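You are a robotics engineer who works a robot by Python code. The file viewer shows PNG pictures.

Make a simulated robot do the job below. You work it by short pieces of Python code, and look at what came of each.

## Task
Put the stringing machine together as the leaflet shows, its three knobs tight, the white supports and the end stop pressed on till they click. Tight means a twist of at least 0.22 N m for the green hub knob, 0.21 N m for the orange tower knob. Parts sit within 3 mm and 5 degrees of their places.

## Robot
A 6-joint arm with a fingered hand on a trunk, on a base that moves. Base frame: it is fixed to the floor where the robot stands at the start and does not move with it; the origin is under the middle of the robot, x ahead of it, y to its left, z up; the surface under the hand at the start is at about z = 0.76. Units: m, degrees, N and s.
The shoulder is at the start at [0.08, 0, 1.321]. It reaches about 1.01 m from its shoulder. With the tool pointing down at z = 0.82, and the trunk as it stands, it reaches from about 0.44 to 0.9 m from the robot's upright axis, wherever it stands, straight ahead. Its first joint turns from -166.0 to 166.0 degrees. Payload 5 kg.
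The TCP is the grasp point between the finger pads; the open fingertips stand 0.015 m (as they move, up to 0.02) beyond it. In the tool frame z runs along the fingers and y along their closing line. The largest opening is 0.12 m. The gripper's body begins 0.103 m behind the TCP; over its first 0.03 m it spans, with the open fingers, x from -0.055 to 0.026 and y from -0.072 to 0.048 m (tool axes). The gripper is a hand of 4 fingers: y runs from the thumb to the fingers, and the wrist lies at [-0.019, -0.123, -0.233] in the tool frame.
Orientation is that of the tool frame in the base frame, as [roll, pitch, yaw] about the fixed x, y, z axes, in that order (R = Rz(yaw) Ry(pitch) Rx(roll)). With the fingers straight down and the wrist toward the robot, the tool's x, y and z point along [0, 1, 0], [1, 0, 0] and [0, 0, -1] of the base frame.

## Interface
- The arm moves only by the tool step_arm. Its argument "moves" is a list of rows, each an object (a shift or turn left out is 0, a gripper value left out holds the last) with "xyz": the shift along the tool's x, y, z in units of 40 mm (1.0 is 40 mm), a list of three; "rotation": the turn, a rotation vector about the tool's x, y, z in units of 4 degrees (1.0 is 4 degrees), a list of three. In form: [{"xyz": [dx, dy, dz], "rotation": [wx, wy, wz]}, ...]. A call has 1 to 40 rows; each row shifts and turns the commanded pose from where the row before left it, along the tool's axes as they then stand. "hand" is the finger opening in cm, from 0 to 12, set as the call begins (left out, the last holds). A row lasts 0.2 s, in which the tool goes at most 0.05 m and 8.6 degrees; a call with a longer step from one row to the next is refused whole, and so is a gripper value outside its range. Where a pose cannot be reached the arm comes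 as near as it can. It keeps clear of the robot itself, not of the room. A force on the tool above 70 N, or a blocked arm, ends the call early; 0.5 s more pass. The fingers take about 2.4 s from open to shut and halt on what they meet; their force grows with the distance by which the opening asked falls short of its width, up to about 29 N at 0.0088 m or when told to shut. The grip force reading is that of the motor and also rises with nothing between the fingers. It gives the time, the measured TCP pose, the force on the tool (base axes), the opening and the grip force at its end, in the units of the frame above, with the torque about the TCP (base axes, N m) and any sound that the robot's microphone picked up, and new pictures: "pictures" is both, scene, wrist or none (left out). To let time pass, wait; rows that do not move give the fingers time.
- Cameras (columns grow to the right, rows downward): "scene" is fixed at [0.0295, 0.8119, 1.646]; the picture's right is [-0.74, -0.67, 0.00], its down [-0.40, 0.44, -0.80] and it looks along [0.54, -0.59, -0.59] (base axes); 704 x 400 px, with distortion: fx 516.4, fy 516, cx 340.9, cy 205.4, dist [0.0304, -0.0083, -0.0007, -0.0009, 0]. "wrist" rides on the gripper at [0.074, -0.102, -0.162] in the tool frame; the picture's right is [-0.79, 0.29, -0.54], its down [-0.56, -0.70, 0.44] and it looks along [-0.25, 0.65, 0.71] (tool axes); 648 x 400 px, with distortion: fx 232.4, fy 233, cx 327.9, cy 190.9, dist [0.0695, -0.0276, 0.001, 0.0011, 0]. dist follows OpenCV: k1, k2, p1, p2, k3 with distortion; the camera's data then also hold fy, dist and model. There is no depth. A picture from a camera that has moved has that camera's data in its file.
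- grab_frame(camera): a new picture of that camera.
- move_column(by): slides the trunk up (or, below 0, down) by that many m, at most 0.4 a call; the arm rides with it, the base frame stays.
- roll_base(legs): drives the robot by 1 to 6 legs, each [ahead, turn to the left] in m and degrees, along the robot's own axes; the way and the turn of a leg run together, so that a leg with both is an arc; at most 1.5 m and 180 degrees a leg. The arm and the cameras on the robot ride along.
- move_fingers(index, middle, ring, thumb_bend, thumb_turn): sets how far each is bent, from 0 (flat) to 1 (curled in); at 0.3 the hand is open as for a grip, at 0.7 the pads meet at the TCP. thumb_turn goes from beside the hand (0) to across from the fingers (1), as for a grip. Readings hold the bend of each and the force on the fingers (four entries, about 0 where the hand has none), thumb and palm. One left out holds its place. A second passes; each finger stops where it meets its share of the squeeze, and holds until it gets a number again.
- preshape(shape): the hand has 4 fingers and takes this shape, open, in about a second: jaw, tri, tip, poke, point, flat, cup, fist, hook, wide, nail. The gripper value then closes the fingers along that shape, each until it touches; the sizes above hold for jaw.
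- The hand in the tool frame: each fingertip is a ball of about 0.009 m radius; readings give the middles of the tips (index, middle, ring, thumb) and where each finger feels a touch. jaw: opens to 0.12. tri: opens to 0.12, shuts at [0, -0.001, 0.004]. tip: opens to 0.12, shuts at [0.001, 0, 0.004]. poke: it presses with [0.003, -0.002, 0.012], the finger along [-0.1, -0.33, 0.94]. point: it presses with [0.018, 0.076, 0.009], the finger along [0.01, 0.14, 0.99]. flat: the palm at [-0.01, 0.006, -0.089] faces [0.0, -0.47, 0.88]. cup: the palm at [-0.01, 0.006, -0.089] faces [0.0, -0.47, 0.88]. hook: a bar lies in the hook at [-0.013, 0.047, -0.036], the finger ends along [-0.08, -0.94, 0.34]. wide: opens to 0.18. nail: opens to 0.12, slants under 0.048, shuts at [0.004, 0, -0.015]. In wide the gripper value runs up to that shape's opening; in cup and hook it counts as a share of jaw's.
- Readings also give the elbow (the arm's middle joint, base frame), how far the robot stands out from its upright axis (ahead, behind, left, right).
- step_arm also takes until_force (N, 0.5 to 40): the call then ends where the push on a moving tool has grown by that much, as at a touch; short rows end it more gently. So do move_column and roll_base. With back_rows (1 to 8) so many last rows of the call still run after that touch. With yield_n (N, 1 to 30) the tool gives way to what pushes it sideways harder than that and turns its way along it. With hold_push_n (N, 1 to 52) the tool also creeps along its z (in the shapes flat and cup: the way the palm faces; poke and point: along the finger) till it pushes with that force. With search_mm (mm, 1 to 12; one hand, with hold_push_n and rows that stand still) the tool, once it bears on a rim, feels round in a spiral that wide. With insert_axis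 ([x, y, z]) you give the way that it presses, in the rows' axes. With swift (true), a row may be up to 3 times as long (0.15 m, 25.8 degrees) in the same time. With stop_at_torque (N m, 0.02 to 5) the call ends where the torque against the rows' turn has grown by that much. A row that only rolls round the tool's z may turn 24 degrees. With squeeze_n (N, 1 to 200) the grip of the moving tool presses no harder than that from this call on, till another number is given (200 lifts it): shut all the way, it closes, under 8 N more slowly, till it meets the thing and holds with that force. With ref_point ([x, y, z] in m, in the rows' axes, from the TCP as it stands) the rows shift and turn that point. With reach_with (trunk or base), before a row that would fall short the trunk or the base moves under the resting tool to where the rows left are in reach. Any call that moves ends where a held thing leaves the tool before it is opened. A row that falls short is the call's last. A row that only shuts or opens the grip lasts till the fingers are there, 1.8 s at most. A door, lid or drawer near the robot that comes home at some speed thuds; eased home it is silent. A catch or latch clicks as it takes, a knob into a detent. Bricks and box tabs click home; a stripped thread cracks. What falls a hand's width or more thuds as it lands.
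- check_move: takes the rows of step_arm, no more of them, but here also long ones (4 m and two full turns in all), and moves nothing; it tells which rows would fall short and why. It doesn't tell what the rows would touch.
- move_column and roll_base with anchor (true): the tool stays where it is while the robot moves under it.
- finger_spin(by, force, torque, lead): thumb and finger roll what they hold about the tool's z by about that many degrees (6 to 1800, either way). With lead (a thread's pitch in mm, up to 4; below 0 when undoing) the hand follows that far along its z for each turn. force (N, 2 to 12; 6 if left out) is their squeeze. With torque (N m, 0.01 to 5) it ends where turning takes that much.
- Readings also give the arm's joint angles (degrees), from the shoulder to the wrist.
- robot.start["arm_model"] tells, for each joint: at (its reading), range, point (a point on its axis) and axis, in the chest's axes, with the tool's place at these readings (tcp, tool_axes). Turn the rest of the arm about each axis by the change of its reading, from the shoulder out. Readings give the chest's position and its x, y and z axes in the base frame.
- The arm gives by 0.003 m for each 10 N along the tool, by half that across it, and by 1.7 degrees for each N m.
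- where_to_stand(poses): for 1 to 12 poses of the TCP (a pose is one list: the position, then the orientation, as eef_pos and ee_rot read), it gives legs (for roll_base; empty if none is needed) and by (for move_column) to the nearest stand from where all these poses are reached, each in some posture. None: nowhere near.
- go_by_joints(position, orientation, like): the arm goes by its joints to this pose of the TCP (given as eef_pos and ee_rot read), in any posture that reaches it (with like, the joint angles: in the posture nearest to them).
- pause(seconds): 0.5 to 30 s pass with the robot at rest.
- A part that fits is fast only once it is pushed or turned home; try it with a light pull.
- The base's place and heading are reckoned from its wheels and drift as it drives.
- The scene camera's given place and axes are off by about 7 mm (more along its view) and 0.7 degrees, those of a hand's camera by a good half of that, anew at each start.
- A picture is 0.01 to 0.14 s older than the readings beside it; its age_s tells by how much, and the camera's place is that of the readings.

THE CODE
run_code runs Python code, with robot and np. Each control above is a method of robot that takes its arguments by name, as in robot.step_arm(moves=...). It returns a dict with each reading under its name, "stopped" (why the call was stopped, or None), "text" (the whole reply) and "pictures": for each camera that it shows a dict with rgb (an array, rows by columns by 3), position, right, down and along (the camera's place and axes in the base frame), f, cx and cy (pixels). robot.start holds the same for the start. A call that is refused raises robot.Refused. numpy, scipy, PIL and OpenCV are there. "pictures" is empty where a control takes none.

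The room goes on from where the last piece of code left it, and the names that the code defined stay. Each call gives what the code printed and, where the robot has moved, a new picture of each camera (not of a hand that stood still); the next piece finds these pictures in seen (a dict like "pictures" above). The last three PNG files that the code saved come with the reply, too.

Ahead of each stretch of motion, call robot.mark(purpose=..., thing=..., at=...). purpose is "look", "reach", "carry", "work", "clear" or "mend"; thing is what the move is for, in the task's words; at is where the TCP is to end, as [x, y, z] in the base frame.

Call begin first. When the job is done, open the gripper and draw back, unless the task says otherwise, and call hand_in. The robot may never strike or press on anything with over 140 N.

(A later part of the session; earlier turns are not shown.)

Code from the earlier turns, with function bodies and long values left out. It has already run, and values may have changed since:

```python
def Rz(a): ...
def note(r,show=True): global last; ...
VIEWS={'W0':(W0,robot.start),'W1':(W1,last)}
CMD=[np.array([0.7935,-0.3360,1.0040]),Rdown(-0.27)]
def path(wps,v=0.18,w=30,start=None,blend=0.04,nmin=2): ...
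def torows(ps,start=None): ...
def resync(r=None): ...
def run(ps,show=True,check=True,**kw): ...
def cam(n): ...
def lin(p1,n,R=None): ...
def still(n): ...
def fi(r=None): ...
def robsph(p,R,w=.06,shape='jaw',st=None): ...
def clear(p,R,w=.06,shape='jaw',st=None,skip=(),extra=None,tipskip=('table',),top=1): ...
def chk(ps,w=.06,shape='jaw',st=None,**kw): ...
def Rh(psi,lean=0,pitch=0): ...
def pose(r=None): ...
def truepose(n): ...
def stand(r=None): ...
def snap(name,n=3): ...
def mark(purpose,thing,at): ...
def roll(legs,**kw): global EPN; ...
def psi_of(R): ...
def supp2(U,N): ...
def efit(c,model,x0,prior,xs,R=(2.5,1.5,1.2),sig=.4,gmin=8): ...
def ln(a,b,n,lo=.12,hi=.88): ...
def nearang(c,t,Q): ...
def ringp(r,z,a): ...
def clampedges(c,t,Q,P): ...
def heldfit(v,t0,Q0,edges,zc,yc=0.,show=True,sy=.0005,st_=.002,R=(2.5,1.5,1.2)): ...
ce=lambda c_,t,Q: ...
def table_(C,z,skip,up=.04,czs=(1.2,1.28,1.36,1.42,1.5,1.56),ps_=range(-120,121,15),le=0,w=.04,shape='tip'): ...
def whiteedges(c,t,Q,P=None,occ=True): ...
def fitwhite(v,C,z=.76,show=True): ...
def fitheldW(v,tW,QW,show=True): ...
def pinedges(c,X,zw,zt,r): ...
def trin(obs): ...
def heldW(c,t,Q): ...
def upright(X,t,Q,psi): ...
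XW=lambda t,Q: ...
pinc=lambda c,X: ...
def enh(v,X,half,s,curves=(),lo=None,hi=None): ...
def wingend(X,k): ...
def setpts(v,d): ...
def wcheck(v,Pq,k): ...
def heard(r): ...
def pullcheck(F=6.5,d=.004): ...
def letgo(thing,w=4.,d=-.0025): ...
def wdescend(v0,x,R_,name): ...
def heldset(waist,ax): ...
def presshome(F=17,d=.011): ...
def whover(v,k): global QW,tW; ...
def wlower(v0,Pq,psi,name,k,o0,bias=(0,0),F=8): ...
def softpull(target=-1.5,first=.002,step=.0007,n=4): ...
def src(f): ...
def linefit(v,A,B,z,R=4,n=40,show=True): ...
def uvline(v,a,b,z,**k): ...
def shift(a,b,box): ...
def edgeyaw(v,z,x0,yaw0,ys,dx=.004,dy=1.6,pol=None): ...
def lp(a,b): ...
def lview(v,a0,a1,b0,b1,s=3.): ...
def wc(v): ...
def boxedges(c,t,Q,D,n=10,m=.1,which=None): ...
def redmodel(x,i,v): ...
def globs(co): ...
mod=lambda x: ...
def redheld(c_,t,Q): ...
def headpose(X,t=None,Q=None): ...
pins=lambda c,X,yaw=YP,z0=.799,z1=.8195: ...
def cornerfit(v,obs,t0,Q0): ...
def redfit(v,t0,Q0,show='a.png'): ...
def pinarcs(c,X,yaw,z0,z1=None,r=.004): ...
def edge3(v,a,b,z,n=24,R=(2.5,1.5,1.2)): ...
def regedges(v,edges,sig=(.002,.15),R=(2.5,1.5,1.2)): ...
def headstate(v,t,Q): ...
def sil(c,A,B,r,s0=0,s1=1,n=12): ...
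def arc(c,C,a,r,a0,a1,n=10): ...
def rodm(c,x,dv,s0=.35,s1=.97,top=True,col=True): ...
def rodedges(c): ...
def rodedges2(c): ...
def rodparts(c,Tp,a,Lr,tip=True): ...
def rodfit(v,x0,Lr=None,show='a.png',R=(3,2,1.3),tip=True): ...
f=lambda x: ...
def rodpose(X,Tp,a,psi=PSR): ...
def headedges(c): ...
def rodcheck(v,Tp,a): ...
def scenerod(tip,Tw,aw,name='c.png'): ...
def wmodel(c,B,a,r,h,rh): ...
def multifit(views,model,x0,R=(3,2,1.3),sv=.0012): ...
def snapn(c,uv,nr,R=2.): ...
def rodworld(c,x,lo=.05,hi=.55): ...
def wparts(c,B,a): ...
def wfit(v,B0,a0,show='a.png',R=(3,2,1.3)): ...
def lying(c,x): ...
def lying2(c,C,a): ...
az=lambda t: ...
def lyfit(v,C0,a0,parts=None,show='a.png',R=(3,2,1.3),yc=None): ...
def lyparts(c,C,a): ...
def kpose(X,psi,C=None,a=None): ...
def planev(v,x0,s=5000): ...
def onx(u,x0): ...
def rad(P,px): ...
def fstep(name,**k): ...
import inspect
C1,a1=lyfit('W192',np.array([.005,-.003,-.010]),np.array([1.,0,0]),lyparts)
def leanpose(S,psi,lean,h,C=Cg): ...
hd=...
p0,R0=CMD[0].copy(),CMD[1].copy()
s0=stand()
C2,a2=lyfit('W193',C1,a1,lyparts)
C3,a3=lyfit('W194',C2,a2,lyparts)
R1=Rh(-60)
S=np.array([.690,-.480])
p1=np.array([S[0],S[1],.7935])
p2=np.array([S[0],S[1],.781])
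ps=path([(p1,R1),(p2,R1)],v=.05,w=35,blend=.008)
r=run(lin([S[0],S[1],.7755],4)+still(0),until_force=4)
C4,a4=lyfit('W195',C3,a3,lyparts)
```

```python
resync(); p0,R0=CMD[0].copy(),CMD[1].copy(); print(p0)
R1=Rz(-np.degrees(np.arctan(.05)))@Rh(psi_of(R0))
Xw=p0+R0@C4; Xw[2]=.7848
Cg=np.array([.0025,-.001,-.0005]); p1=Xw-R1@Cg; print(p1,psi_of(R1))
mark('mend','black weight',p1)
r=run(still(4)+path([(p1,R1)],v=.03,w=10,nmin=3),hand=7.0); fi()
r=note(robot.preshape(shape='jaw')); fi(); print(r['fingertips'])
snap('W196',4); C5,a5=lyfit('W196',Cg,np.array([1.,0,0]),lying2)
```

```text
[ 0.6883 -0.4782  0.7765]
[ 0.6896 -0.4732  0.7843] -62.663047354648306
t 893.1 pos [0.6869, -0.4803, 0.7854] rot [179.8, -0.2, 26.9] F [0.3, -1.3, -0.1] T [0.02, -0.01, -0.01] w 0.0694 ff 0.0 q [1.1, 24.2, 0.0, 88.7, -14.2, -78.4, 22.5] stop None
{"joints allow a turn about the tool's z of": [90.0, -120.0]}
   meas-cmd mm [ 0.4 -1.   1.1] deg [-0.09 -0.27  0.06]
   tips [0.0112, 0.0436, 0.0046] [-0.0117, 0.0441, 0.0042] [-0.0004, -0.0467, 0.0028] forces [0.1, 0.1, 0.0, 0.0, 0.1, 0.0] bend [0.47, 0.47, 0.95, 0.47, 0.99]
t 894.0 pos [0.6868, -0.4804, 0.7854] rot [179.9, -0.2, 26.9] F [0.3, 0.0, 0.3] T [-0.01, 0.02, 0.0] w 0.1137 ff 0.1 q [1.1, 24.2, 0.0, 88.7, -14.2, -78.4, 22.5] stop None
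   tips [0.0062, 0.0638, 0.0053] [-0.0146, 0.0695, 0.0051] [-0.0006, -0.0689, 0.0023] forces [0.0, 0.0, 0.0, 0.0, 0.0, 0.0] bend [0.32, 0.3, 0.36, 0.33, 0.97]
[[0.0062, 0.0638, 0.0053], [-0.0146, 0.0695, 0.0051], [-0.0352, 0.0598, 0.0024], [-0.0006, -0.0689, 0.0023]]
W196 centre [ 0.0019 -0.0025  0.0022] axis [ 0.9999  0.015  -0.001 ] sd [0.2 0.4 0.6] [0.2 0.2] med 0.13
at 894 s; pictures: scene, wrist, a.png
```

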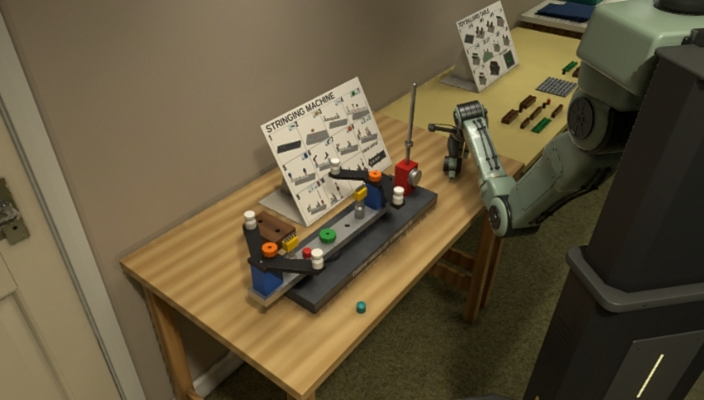

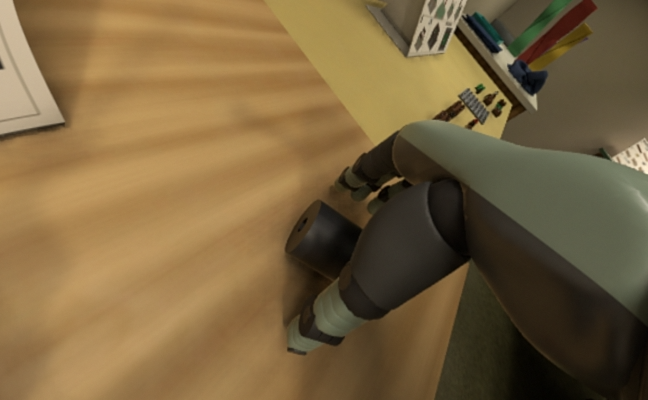

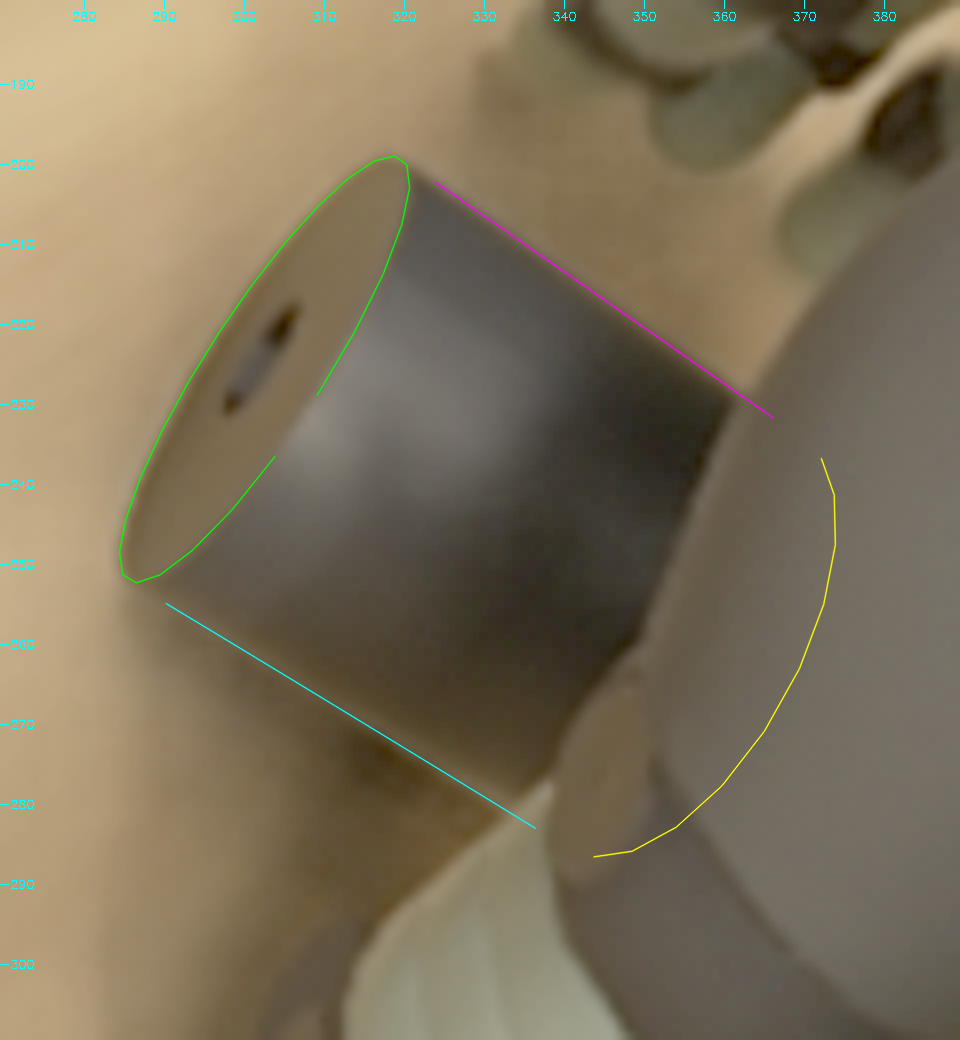

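```python
p1=CMD[0]+CMD[1]@np.array([-.0007,-.0012,.0013]); R1=CMD[1].copy()
r=run(lin(p1,2)+[(p1,R1)]*9,hand=1.8); fi(); print(r['fingertips'],r.get('touch'))
snap('W197',4); C6,a6=lyfit('W197',Cg,np.array([1.,0,0]),lyparts)
```

```text
t 900.0 pos [0.687, -0.4801, 0.782] rot [179.8, -0.3, 27.1] F [1.7, 1.3, 0.4] T [-0.02, -0.02, 0.03] w 0.0387 ff 29.1 q [1.1, 23.9, 0.0, 88.8, -14.2, -78.1, 22.5] stop None
{'mean force': [1.38, 1.92, -0.07], 'touch': [[0.0066, 0.0246, 0.0029], [-0.0152, 0.0233, 0.0013], None, [0.0003, -0.0255, 0.0]], "joints allow a turn about the tool's z of": [90.0, -120.0]}
   meas-cmd mm [ 1.7 -1.6 -1. ] deg [-0.04 -0.36  0.26]
   tips [0.0074, 0.0291, 0.0045] [-0.0141, 0.0287, 0.0052] [-0.0002, -0.0301, 0.0025] forces [16.5, 8.8, 0.0, 0.0, 25.6, 0.0] bend [0.57, 0.57, 0.61, 0.55, 1.0]
[[0.0074, 0.0291, 0.0045], [-0.0141, 0.0287, 0.0052], [-0.036, 0.0236, -0.0003], [-0.0002, -0.0301, 0.0025]] [[0.0066, 0.0246, 0.0029], [-0.0152, 0.0233, 0.0013], None, [0.0003, -0.0255, 0.0]]
W197 centre [0.0015 0.0006 0.0004] axis [0.9997 0.0221 0.0036] sd [0.2 0.4 0.6] [0.2 0.2] med 0.10
at 900 s; pictures: scene, wrist, a.png
```

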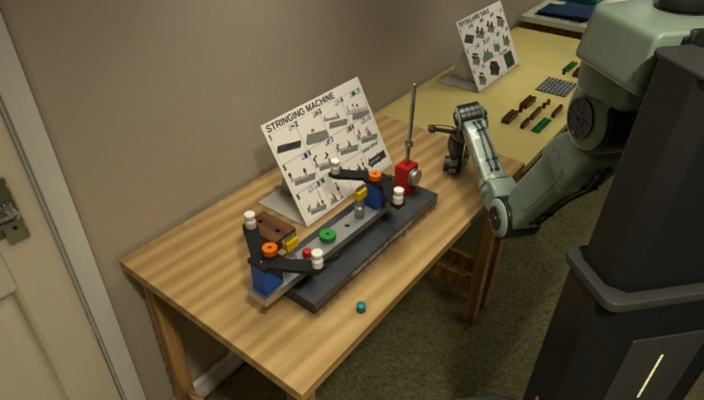

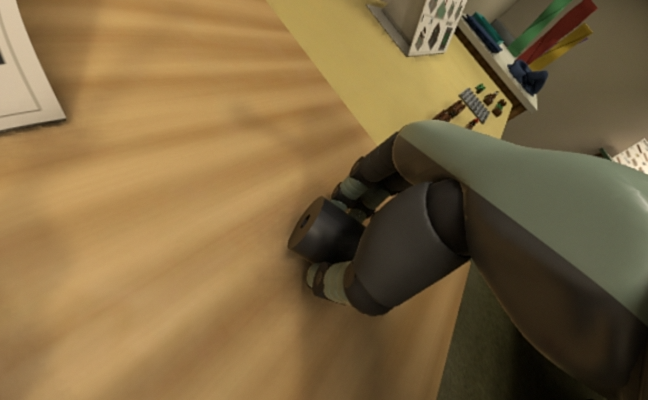

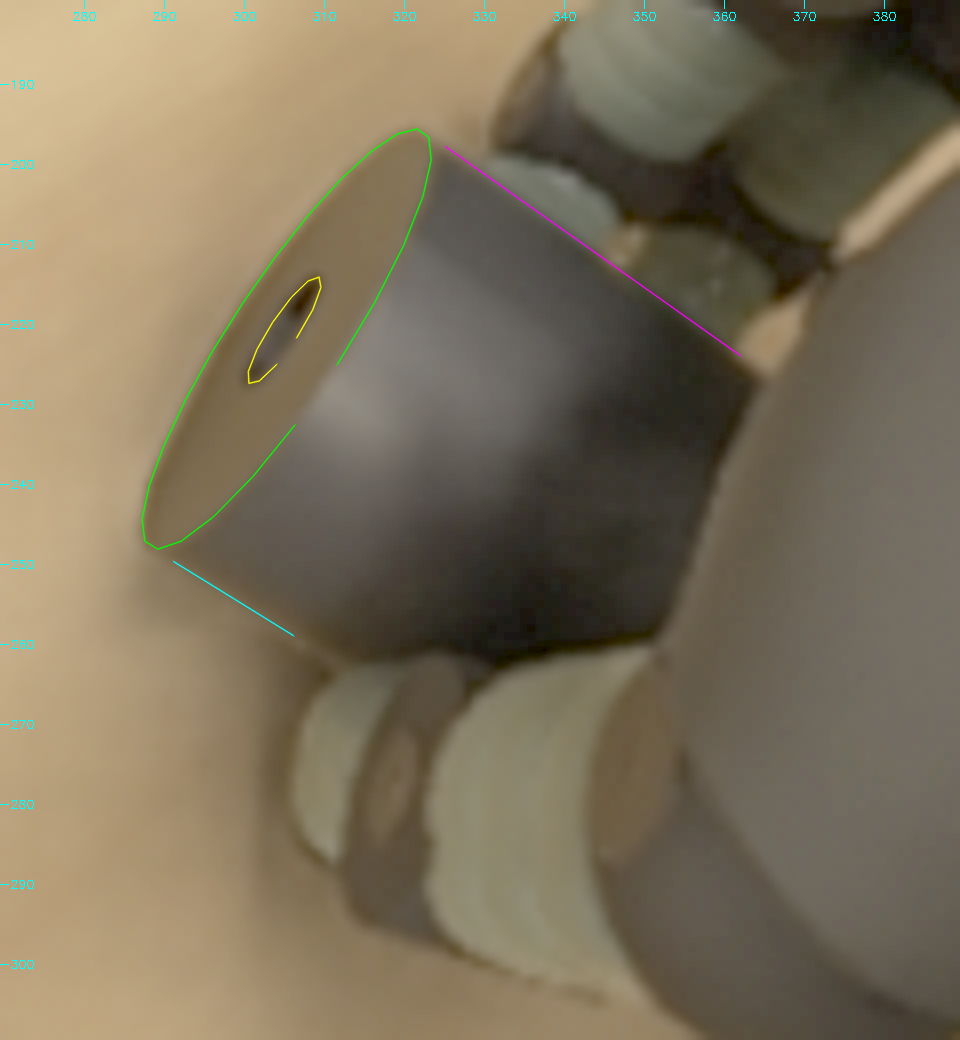

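```python
r=fstep('W198',ring=0.68)
```

```text
900.9 F [0.8, 2.2, -0.9] bend [0.57, 0.57, 0.68, 0.55, 1.0] forces [16.8, 9.6, 0.0, 0.0, 26.9, 0.0] None None 
   tips [[0.0074, 0.0291, 0.0045], [-0.0143, 0.0285, 0.0048], [-0.0358, 0.0135, 0.0001], [-0.0002, -0.0301, 0.0025]] 
   touch [[0.007, 0.0245, 0.0034], [-0.014, 0.0228, 0.0023], None, [0.0002, -0.0243, 0.0]]
at 901 s; pictures: scene, wrist
```

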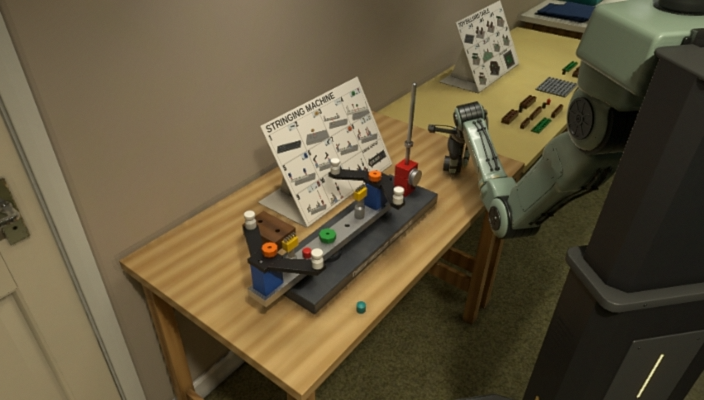

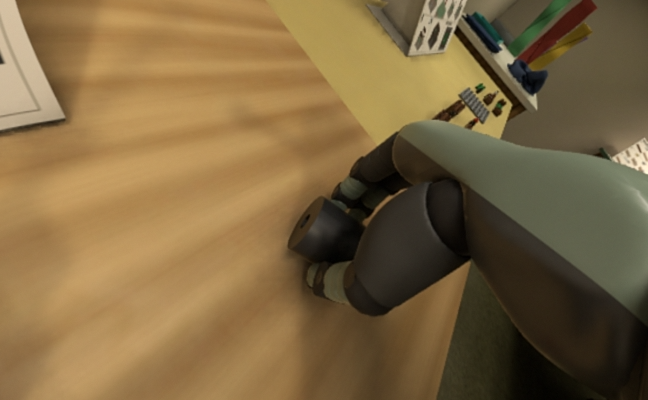

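```python
r=fstep('W199',ring=0.655)
C7,a7=lyfit('W199',C6,a6,lyparts,show=None,yc=-.0007)
Cg=np.array([.0018,-.0007,-.0017]); ag=np.array([1.,.02,.0036]); ag/=np.linalg.norm(ag)
resync(); PSI=psi_of(CMD[1]); S=(CMD[0]+CMD[1]@Cg)[:2]; print(PSI,S)
def lowest(p,R):
    X,r_,N,q=robsph(np.array(p),R,.04,'jaw',None); z=X[:,2]-r_; i=np.argmin(z); return round(z[i]-.76,4),N[i]
for lean,h in((0,.004),(15,.004),(30,.004),(45,.005),(60,.012),(75,.024),(90,.05)):
    p,R=leanpose(S,PSI,lean,h,Cg); print(lean,p,lowest(p,R),'ring',round((p+R@np.array([-.036,.018,0]))[2]-.009-.76,4))
```

```text
901.8 F [1.4, 2.3, -0.3] bend [0.57, 0.57, 0.65, 0.55, 1.0] forces [16.9, 9.7, 0.0, 0.0, 26.9, 0.0] None None 
   tips [[0.0074, 0.0291, 0.0045], [-0.0143, 0.0285, 0.0048], [-0.0355, 0.0171, -0.0004], [-0.0002, -0.0301, 0.0025]] 
   touch [[0.0075, 0.0237, 0.0034], [-0.0143, 0.0232, 0.0019], None, [-0.0005, -0.0245, 0.0003]]
W199 centre [0.0017 0.0005 0.0001] axis [0.9998 0.0222 0.0028] sd [0.2 0.4 0.6] [0.3 0.2] med 0.14
-62.60134026165508 [ 0.6912 -0.4725]
0 [ 0.6899 -0.474   0.7871] (np.float64(0.0126), 'tip') ring 0.0181
15 [ 0.6903 -0.4738  0.793 ] (np.float64(0.01), 'tip') ring 0.0147
30 [ 0.6909 -0.4735  0.7969] (np.float64(0.0056), 'tip') ring 0.0099
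45 [ 0.6914 -0.4732  0.7996] (np.float64(0.0015), 'tip') ring 0.0051
60 [ 0.692  -0.4729  0.8059] (np.float64(0.0029), 'tip') ring 0.0057
75 [ 0.6925 -0.4726  0.8149] (np.float64(0.0093), 'tip') ring 0.0111
90 [ 0.693  -0.4724  0.8358] (np.float64(-0.0017), 'wrist') ring 0.0308
at 902 s; pictures: scene, wrist
```

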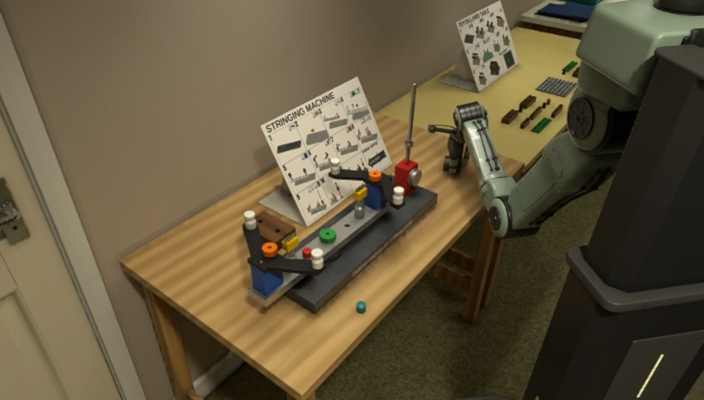

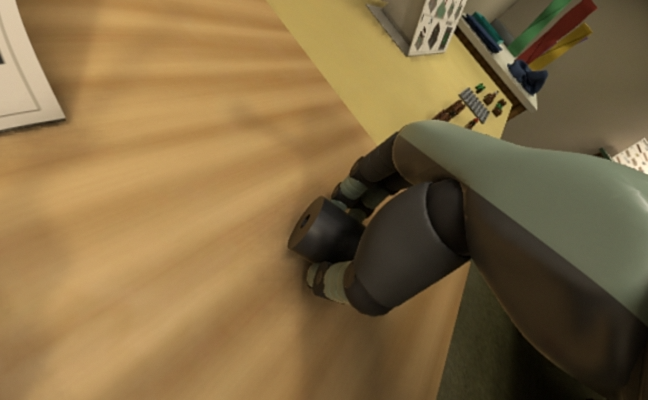

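```python
def leanto(l0,l1,h0,h1,w=12,pre=None,hold=3,name=None):
    n=max(2,int(abs(l1-l0)/8)+1)
    wps=([pre] if pre else [])+[leanpose(S,PSI,l0+(l1-l0)*k/n,h0+(h1-h0)*k/n,Cg) for k in range(1,n+1)]
    ps=path(wps,v=.02,w=w,blend=.003); r=run(ps+[ps[-1]]*hold); fi(); print('   ring',r['fingertips'][2])
    snap(name,4); return lyfit(name,C7,a7,lyparts)
pe,_=leanpose(S,PSI,90,.06,Cg)
mark('mend','black weight',pe)
C8,a8=leanto(0,35,.008,.009,pre=leanpose(S,PSI,0,.008,Cg),name='W200')
```

```text
t 906.5 pos [0.6869, -0.4791, 0.8036] rot [180.0, -34.8, 26.7] F [0.0, -0.2, -7.3] T [-0.05, -0.01, 0.01] w 0.0451 ff 27.2 q [14.7, 17.5, 0.0, 93.2, 21.8, -66.5, 21.7] stop None
{'mean force': [0.28, -0.29, -7.77], 'touch': [[0.007, 0.0236, 0.0019], [-0.0144, 0.0238, 0.0034], None, [-0.0017, -0.0243, -0.0002]], "joints allow a turn about the tool's z of": [140.0, -110.0]}
   meas-cmd mm [-1.1  0.4  0.9] deg [-0.09  0.18 -0.2 ]
   tips [0.0074, 0.0291, 0.0045] [-0.0144, 0.0301, 0.0045] [-0.0034, -0.0298, 0.0025] forces [17.5, 10.8, 0.0, 0.0, 27.2, 0.0] bend [0.57, 0.56, 0.65, 0.58, 1.0]
   ring [-0.0355, 0.0171, -0.0004]
W200 centre [ 0.0004  0.0002 -0.0005] axis [ 0.9997 -0.0229  0.0097] sd [0.2 0.4 0.5] [0.2 0.2] med 0.11
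at 907 s; pictures: scene, wrist, a.png
```

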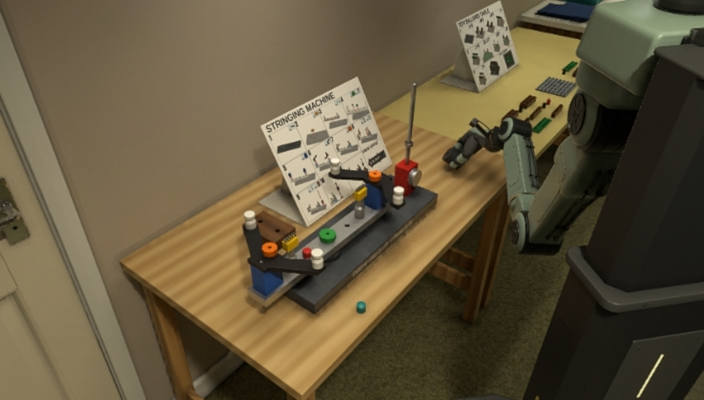

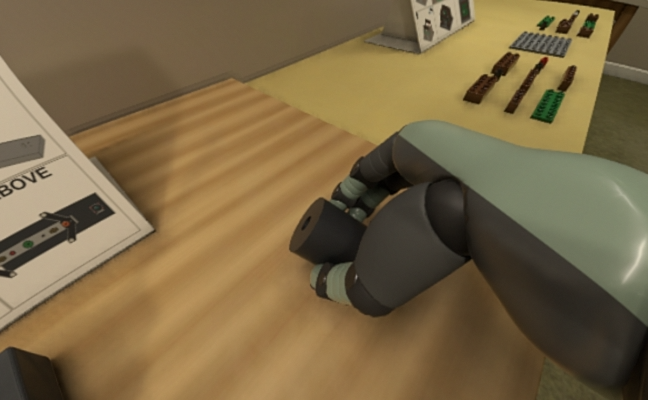

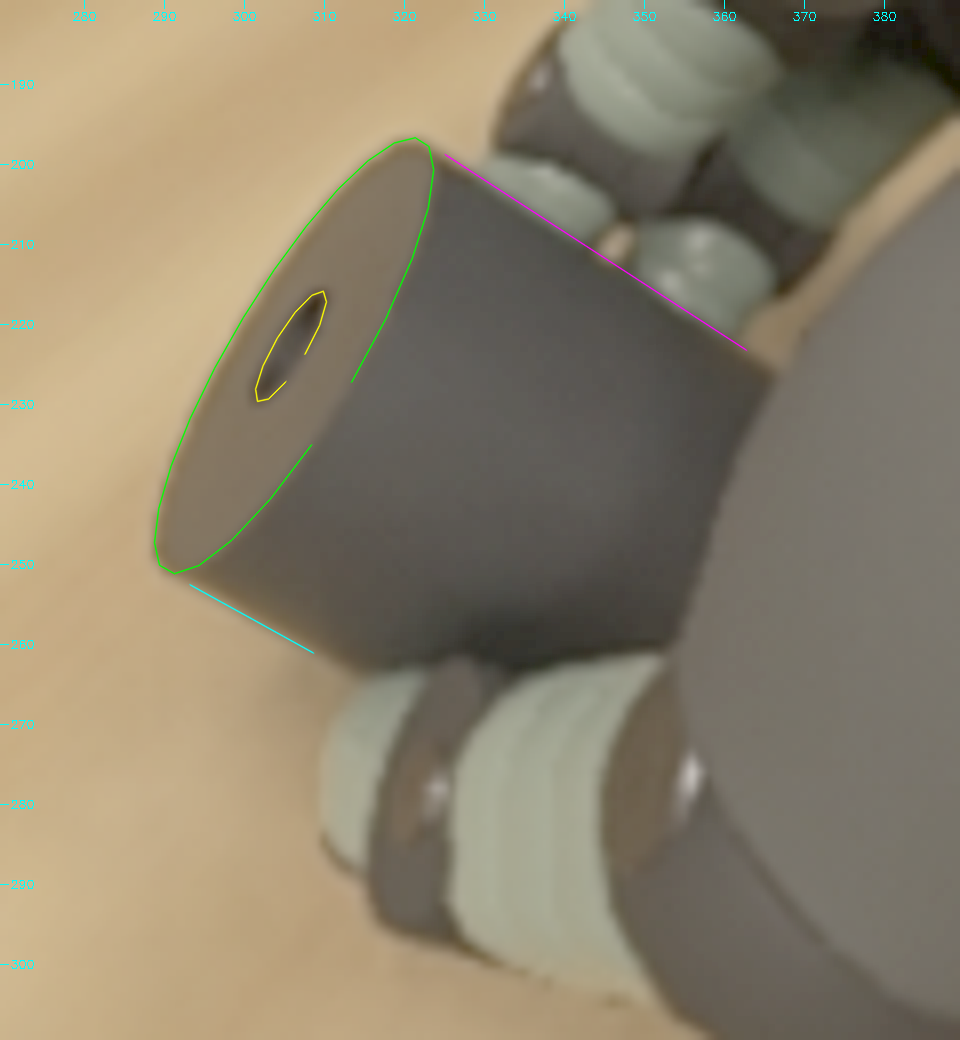

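```python
r=note(robot.pause(seconds=2)); fi(); print(r.get('touch'),r['fingertips'][2])
snap('W201',4); C9,a9=lyfit('W201',C8,a8,lyparts,show=None)
def flow(v0,v1,pts):
    import cv2
    g0=cv2.cvtColor(VIEWS[v0][0]['rgb'],cv2.COLOR_RGB2GRAY); g1=cv2.cvtColor(VIEWS[v1][0]['rgb'],cv2.COLOR_RGB2GRAY)
    P=np.array(pts,np.float32).reshape(-1,1,2); Q,st_,er=cv2.calcOpticalFlowPyrLK(g0,g1,P,None,winSize=(13,13),maxLevel=1)
    return (Q-P).reshape(-1,2).round(2)
fp={'hole':(306,222),'rimtop':(321,198),'rimbot':(291,249),'thumbIP':(324,278),'thumbtip':(313,284),'thMCP':(352,280),'idx':(337,190),'mid':(358,212)}
print(dict(zip(fp,flow('W200','W201',list(fp.values())).tolist())))
print(dict(zip(fp,flow('W199','W200',list(fp.values())).tolist())))
```

```text
t 908.5 pos [0.687, -0.4791, 0.8035] rot [180.0, -34.8, 26.7] F [0.3, 0.0, -8.3] T [0.02, -0.01, 0.0] w 0.0451 ff 27.4 q [14.7, 17.5, 0.0, 93.2, 21.8, -66.5, 21.8] stop None
   tips [0.0074, 0.0291, 0.0045] [-0.0144, 0.0301, 0.0045] [-0.0034, -0.0298, 0.0025] forces [17.4, 10.7, 0.1, 0.0, 27.3, 0.1] bend [0.57, 0.56, 0.65, 0.58, 1.0]
[[0.0075, 0.0244, 0.0015], [-0.0145, 0.0246, 0.003], None, [-0.0016, -0.0238, 0.0003]] [-0.0355, 0.0171, -0.0004]
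W201 centre [ 0.0004  0.0002 -0.0004] axis [ 0.9997 -0.0229  0.01  ] sd [0.2 0.4 0.5] [0.2 0.2] med 0.11
{'hole': [-0.029999999329447746, 0.1599999964237213], 'rimtop': [0.05999999865889549, 0.11999999731779099], 'rimbot': [0.18000000715255737, -0.029999999329447746], 'thumbIP': [-0.10000000149011612, 0.019999999552965164], 'thumbtip': [0.10999999940395355, 0.05000000074505806], 'thMCP': [-0.009999999776482582, 0.019999999552965164], 'idx': [-0.0, 0.20000000298023224], 'mid': [-0.0, -0.03999999910593033]}
{'hole': [1.2000000476837158, 2.2699999809265137], 'rimtop': [1.0700000524520874, 2.6600000858306885], 'rimbot': [3.7699999809265137, -0.14000000059604645], 'thumbIP': [-0.4399999976158142, -0.699999988079071], 'thumbtip': [5.889999866485596, -51.540000915527344], 'thMCP': [45.130001068115234, 132.60000610351562], 'idx': [-0.15000000596046448, 2.890000104904175], 'mid': [19.40999984741211, -19.989999771118164]}
at 909 s; pictures: scene, wrist
```

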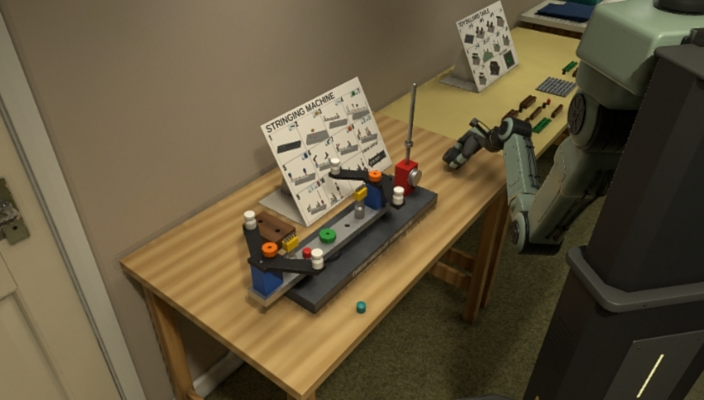

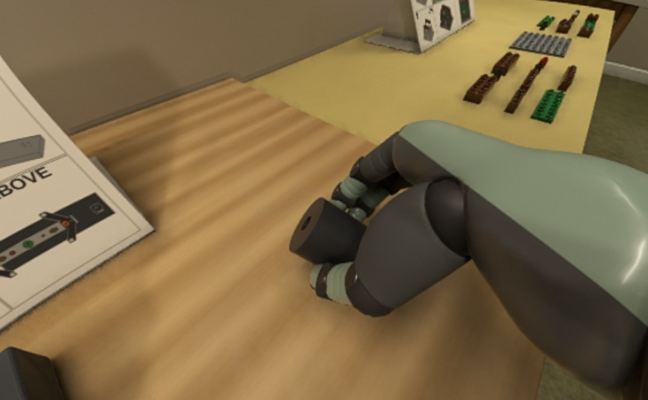

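```python
C10,a10=leanto(35,50,.009,.011,w=10,name='W202')
```

```text
t 911.4 pos [0.6876, -0.4775, 0.8057] rot [179.8, -49.8, 26.8] F [-0.1, 0.1, -7.7] T [-0.03, -0.03, 0.01] w 0.045 ff 27.3 q [19.4, 15.4, 0.0, 89.1, 39.4, -59.2, 17.1] stop None
{'mean force': [-0.03, -0.08, -7.67], 'touch': [[0.0067, 0.024, 0.0016], [-0.0151, 0.0254, 0.0031], None, [-0.0033, -0.0248, -0.0013]], "joints allow a turn about the tool's z of": [140.0, -90.0]}
   meas-cmd mm [-0.9  1.7  0.1] deg [-0.21  0.12 -0.25]
   tips [0.0074, 0.0291, 0.0045] [-0.0144, 0.0301, 0.0045] [-0.0034, -0.0298, 0.0025] forces [16.9, 10.9, 0.0, 0.0, 26.9, 0.1] bend [0.57, 0.56, 0.65, 0.58, 1.0]
   ring [-0.0355, 0.0171, -0.0004]
W202 centre [-0.0001  0.0003 -0.0005] axis [ 0.9993 -0.0367  0.0058] sd [0.2 0.4 0.5] [0.2 0.2] med 0.08
at 911 s; pictures: scene, wrist, a.png
```

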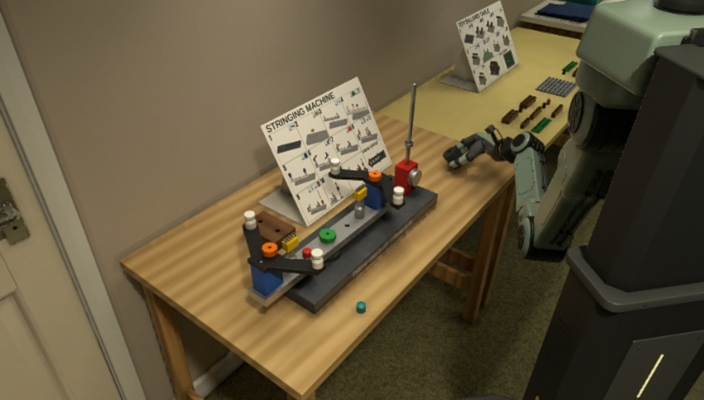

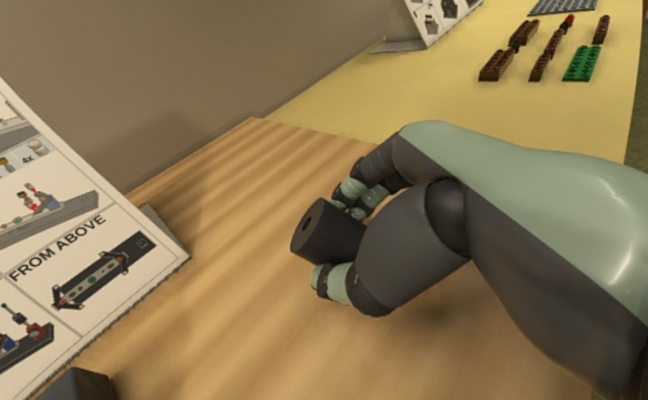

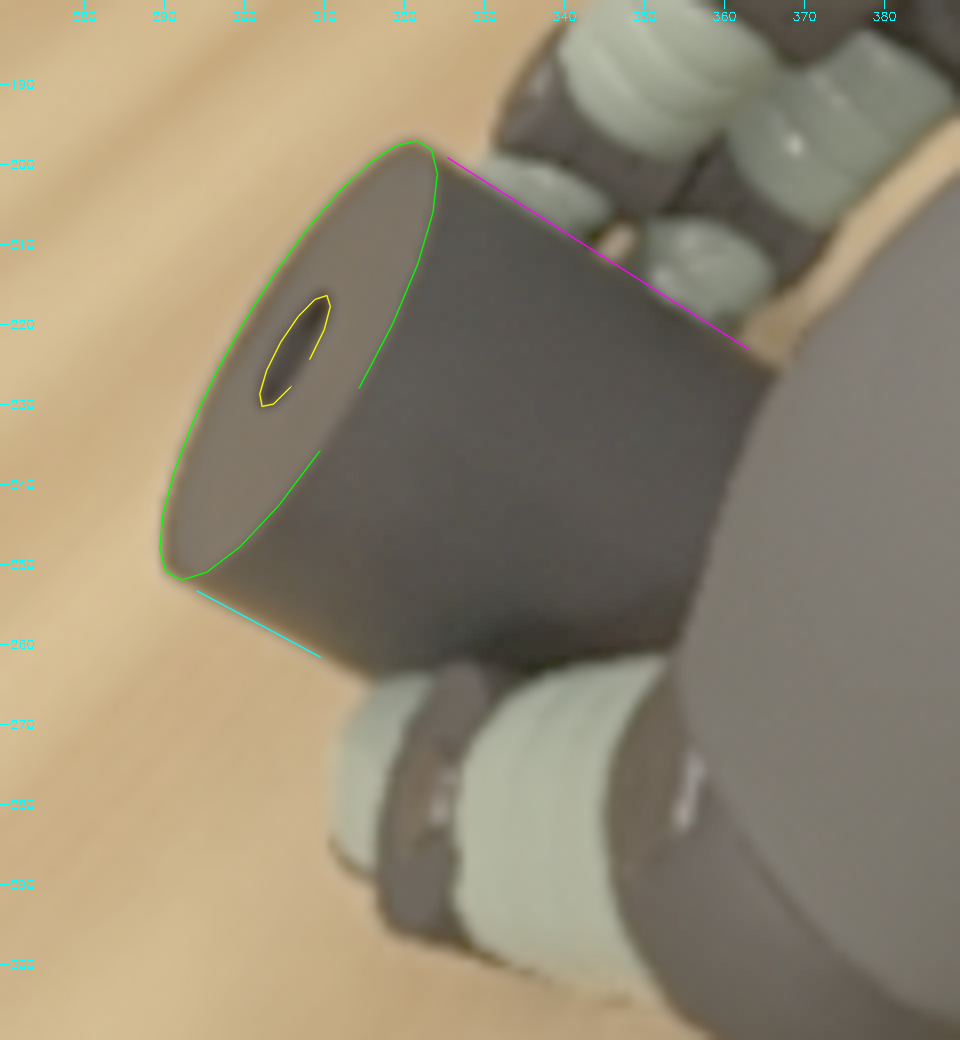

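```python
C11,a11=leanto(50,70,.011,.022,w=10,name='W203')
```

```text
t 914.7 pos [0.6879, -0.4774, 0.8158] rot [179.8, -69.6, 26.9] F [-0.9, 0.5, -7.7] T [-0.03, -0.03, 0.01] w 0.0451 ff 27.2 q [23.5, 14.8, 0.0, 79.2, 66.4, -53.0, 5.3] stop None
{'mean force': [-0.21, 0.2, -7.57], 'touch': [[0.0068, 0.0236, 0.0017], [-0.0146, 0.0251, 0.0033], None, [-0.0037, -0.0243, -0.0001]], "joints allow a turn about the tool's z of": [140.0, -60.0]}
   meas-cmd mm [-1.4  1.4  1.7] deg [-0.25  0.32 -0.19]
   tips [0.0074, 0.0291, 0.0045] [-0.0134, 0.0307, 0.004] [-0.004, -0.0298, 0.0031] forces [16.3, 10.8, 0.0, 0.1, 26.6, 0.0] bend [0.57, 0.56, 0.65, 0.58, 1.0]
   ring [-0.0355, 0.0171, -0.0004]
W203 centre [ 0.001  -0.0009 -0.002 ] axis [0.9936 0.0237 0.1101] sd [0.3 0.5 0.7] [0.5 0.6] med 0.64
at 915 s; pictures: scene, wrist, a.png
```

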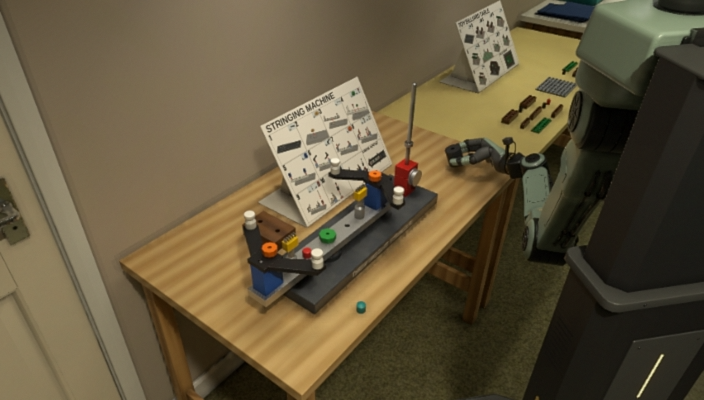

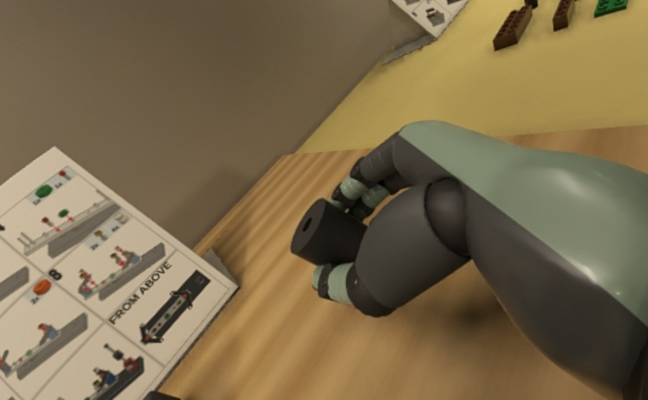

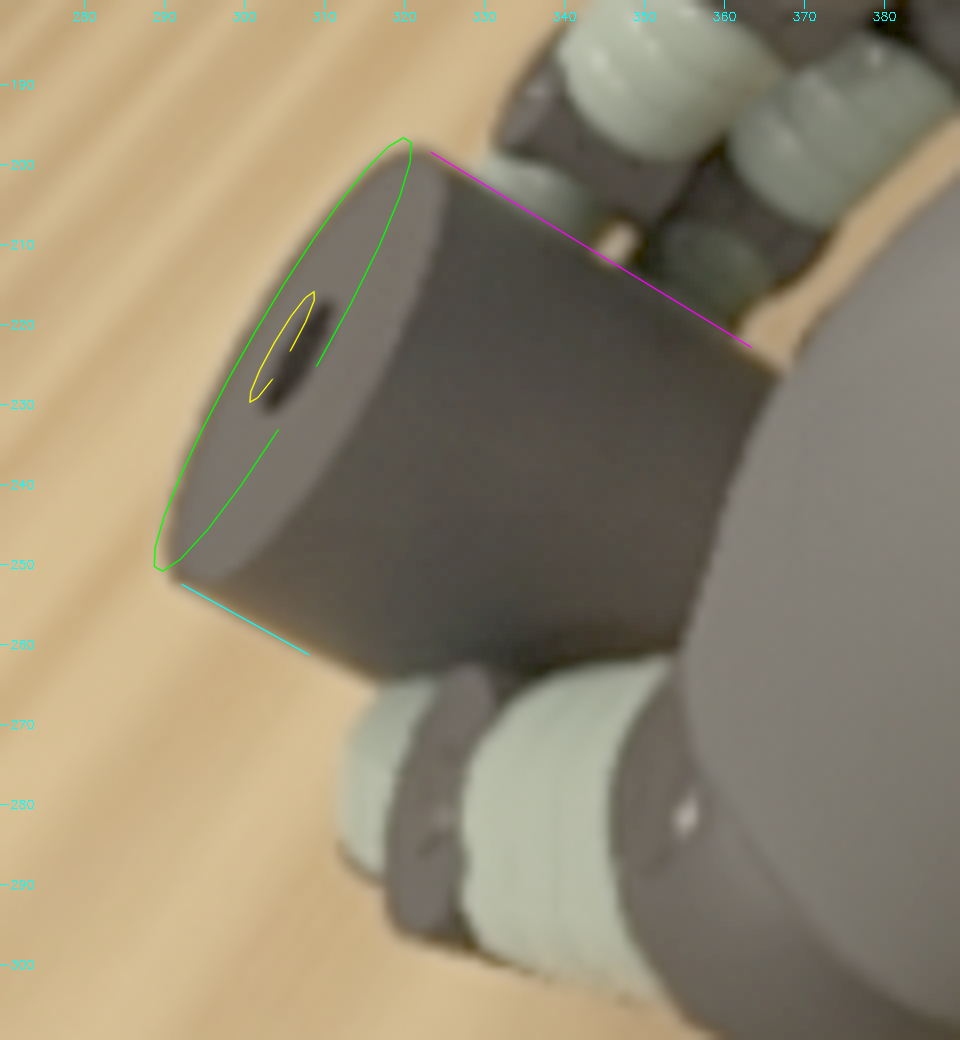

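```python
C11,a11=lyfit('W203',C10,a10,lyparts)
C11,a11=lyfit('W203',C11,a11,lyparts)
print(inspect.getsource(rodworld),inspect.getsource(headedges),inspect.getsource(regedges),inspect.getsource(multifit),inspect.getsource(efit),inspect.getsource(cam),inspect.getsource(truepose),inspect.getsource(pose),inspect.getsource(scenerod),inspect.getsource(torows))
```

```text
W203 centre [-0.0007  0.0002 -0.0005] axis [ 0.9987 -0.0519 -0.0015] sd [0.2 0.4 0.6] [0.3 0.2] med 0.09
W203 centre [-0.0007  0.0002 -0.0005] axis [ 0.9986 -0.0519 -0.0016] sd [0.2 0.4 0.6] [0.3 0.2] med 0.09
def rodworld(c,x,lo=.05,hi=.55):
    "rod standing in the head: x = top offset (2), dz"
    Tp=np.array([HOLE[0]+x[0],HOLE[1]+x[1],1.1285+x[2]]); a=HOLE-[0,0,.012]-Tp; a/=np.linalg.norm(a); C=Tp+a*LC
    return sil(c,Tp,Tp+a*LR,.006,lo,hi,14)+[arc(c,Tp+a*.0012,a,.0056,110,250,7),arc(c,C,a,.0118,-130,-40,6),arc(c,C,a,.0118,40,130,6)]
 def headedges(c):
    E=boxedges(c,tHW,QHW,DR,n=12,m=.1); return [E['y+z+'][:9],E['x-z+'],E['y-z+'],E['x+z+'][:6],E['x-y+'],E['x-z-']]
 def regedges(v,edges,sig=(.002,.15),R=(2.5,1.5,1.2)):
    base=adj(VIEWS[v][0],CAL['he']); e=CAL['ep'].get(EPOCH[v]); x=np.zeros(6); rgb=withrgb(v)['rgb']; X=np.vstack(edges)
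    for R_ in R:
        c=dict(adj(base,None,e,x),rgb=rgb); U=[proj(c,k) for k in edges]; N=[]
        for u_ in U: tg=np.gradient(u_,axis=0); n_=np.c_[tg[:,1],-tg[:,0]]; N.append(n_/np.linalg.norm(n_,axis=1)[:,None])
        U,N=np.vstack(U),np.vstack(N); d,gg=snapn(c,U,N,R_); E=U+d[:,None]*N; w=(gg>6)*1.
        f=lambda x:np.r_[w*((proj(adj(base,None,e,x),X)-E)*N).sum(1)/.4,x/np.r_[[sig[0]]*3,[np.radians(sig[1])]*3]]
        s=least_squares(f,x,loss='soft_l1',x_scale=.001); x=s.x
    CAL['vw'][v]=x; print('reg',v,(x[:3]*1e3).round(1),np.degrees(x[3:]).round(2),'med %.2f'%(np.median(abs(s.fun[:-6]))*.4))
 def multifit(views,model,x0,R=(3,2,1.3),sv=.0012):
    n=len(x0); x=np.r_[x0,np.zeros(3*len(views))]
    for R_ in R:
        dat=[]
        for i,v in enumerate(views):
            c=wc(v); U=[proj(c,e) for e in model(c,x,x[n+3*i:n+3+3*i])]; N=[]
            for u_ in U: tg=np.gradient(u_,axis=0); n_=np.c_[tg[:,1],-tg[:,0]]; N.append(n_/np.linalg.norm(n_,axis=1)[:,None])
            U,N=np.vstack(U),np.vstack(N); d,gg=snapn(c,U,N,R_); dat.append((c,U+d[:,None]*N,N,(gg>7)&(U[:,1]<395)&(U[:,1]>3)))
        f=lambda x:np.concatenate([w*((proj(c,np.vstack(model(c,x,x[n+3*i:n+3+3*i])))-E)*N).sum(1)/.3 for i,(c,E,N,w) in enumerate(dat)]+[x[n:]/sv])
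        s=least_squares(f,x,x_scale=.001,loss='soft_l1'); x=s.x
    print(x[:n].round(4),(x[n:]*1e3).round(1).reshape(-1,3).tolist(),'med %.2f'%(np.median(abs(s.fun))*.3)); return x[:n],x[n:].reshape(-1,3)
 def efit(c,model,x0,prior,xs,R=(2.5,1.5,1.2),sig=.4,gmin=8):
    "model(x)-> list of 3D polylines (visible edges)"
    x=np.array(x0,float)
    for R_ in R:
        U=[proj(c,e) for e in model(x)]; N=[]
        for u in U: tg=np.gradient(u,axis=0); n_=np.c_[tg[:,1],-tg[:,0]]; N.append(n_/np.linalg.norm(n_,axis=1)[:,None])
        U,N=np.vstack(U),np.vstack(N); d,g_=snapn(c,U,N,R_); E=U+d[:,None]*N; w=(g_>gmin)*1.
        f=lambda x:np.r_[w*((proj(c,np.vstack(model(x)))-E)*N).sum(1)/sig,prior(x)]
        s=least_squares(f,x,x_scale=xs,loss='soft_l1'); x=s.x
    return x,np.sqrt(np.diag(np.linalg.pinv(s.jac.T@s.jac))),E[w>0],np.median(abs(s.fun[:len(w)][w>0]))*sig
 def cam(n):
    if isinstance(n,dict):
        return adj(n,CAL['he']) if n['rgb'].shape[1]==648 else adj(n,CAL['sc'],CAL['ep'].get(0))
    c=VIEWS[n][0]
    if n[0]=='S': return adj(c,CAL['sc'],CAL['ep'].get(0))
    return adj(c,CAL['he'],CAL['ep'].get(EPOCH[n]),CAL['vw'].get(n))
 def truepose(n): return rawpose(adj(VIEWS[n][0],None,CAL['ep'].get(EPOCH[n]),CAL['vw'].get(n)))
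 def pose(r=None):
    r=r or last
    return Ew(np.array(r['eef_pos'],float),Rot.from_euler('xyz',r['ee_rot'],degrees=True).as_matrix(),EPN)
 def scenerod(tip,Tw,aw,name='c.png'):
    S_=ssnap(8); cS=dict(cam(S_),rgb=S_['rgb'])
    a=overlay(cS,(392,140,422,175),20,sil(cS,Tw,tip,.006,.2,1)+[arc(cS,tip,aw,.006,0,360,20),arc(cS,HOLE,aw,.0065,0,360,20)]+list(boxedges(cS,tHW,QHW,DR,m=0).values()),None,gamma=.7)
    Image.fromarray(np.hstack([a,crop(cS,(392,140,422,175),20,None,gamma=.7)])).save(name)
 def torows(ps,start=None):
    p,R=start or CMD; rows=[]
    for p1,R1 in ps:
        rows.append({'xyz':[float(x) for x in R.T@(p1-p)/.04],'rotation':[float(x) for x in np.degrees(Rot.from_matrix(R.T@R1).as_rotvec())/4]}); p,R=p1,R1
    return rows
at 915 s; pictures: a.png
```

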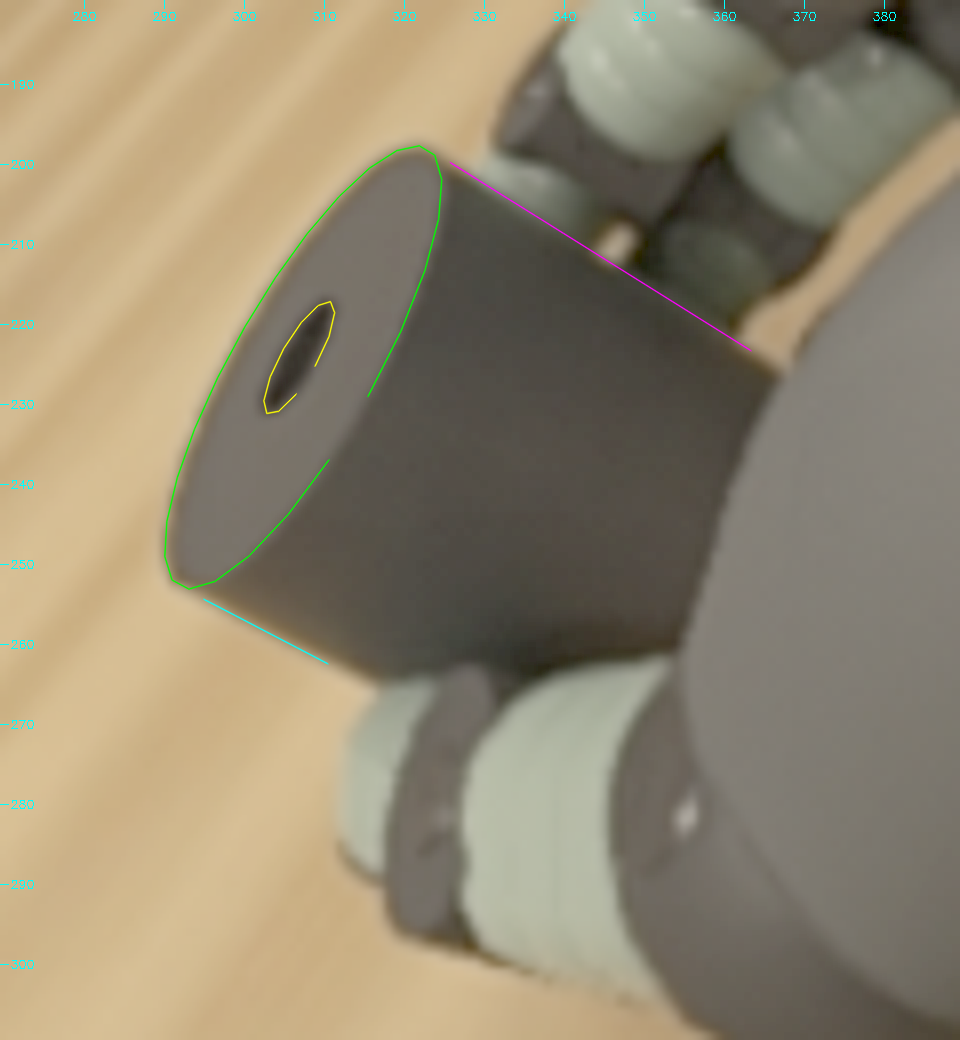

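```python
CK=np.array([-.0009,-.0003,-.0012]); aK=np.array([1,-.057,-.003]); aK/=np.linalg.norm(aK)
pA,RA=kpose([S[0]+.003,S[1]+.005,.760+.078],-58)
wps=[leanpose(S,PSI,78,.04,Cg),(pA,RA)]
ps=path(wps,v=.03,w=10,blend=.01); chk(ps,.04,'jaw',skip=('weight',)); print([lowest(*x) for x in ps[::3]+[ps[-1]]])
mark('carry','black weight',kpose([.7076,-.2276,.96],-35)[0])
r=run(ps+[ps[-1]]*3); fi(); print(r['fingertips'][2])
snap('W204',4); C12,a12=lyfit('W204',C11,a11,lyparts)
```

```text
rows 13 min joint margin 57 at 12 [(0.031, 'table', 'knuckle', 0), (0.108, 'table2', 'fing', 0), (0.158, 'plate', 'tip', 0)]
[(np.float64(0.0099), 'tip'), (np.float64(0.0195), 'tip'), (np.float64(0.0334), 'tip'), (np.float64(0.0383), 'wrist'), (np.float64(0.0367), 'wrist'), (np.float64(0.0367), 'wrist')]
t 918.0 pos [0.6923, -0.4735, 0.8665] rot [-96.9, -86.8, -51.9] F [-0.3, 0.2, -7.8] T [0.05, 0.02, 0.03] w 0.045 ff 27.1 q [24.9, 17.2, 0.0, 72.0, 87.9, -57.1, 2.7] stop None
{'mean force': [0.16, -0.26, -7.74], 'touch': [[0.006, 0.0232, 0.0018], [-0.015, 0.0254, 0.0023], None, [-0.0048, -0.0235, 0.0]], "joints allow a turn about the tool's z of": [120.0, -40.0]}
   meas-cmd mm [-0.  -0.1  0. ] deg [-0.18  0.14 -0.29]
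   tips [0.0074, 0.0291, 0.0045] [-0.0134, 0.0307, 0.004] [-0.0048, -0.0296, 0.0029] forces [16.0, 10.8, 0.2, 0.1, 26.3, 0.0] bend [0.57, 0.56, 0.65, 0.58, 1.0]
[-0.0355, 0.0171, -0.0004]
W204 centre [-0.0012  0.0007 -0.0005] axis [ 0.9976 -0.0675 -0.0124] sd [0.2 0.4 0.6] [0.3 0.2] med 0.15
at 918 s; pictures: scene, wrist, a.png
```

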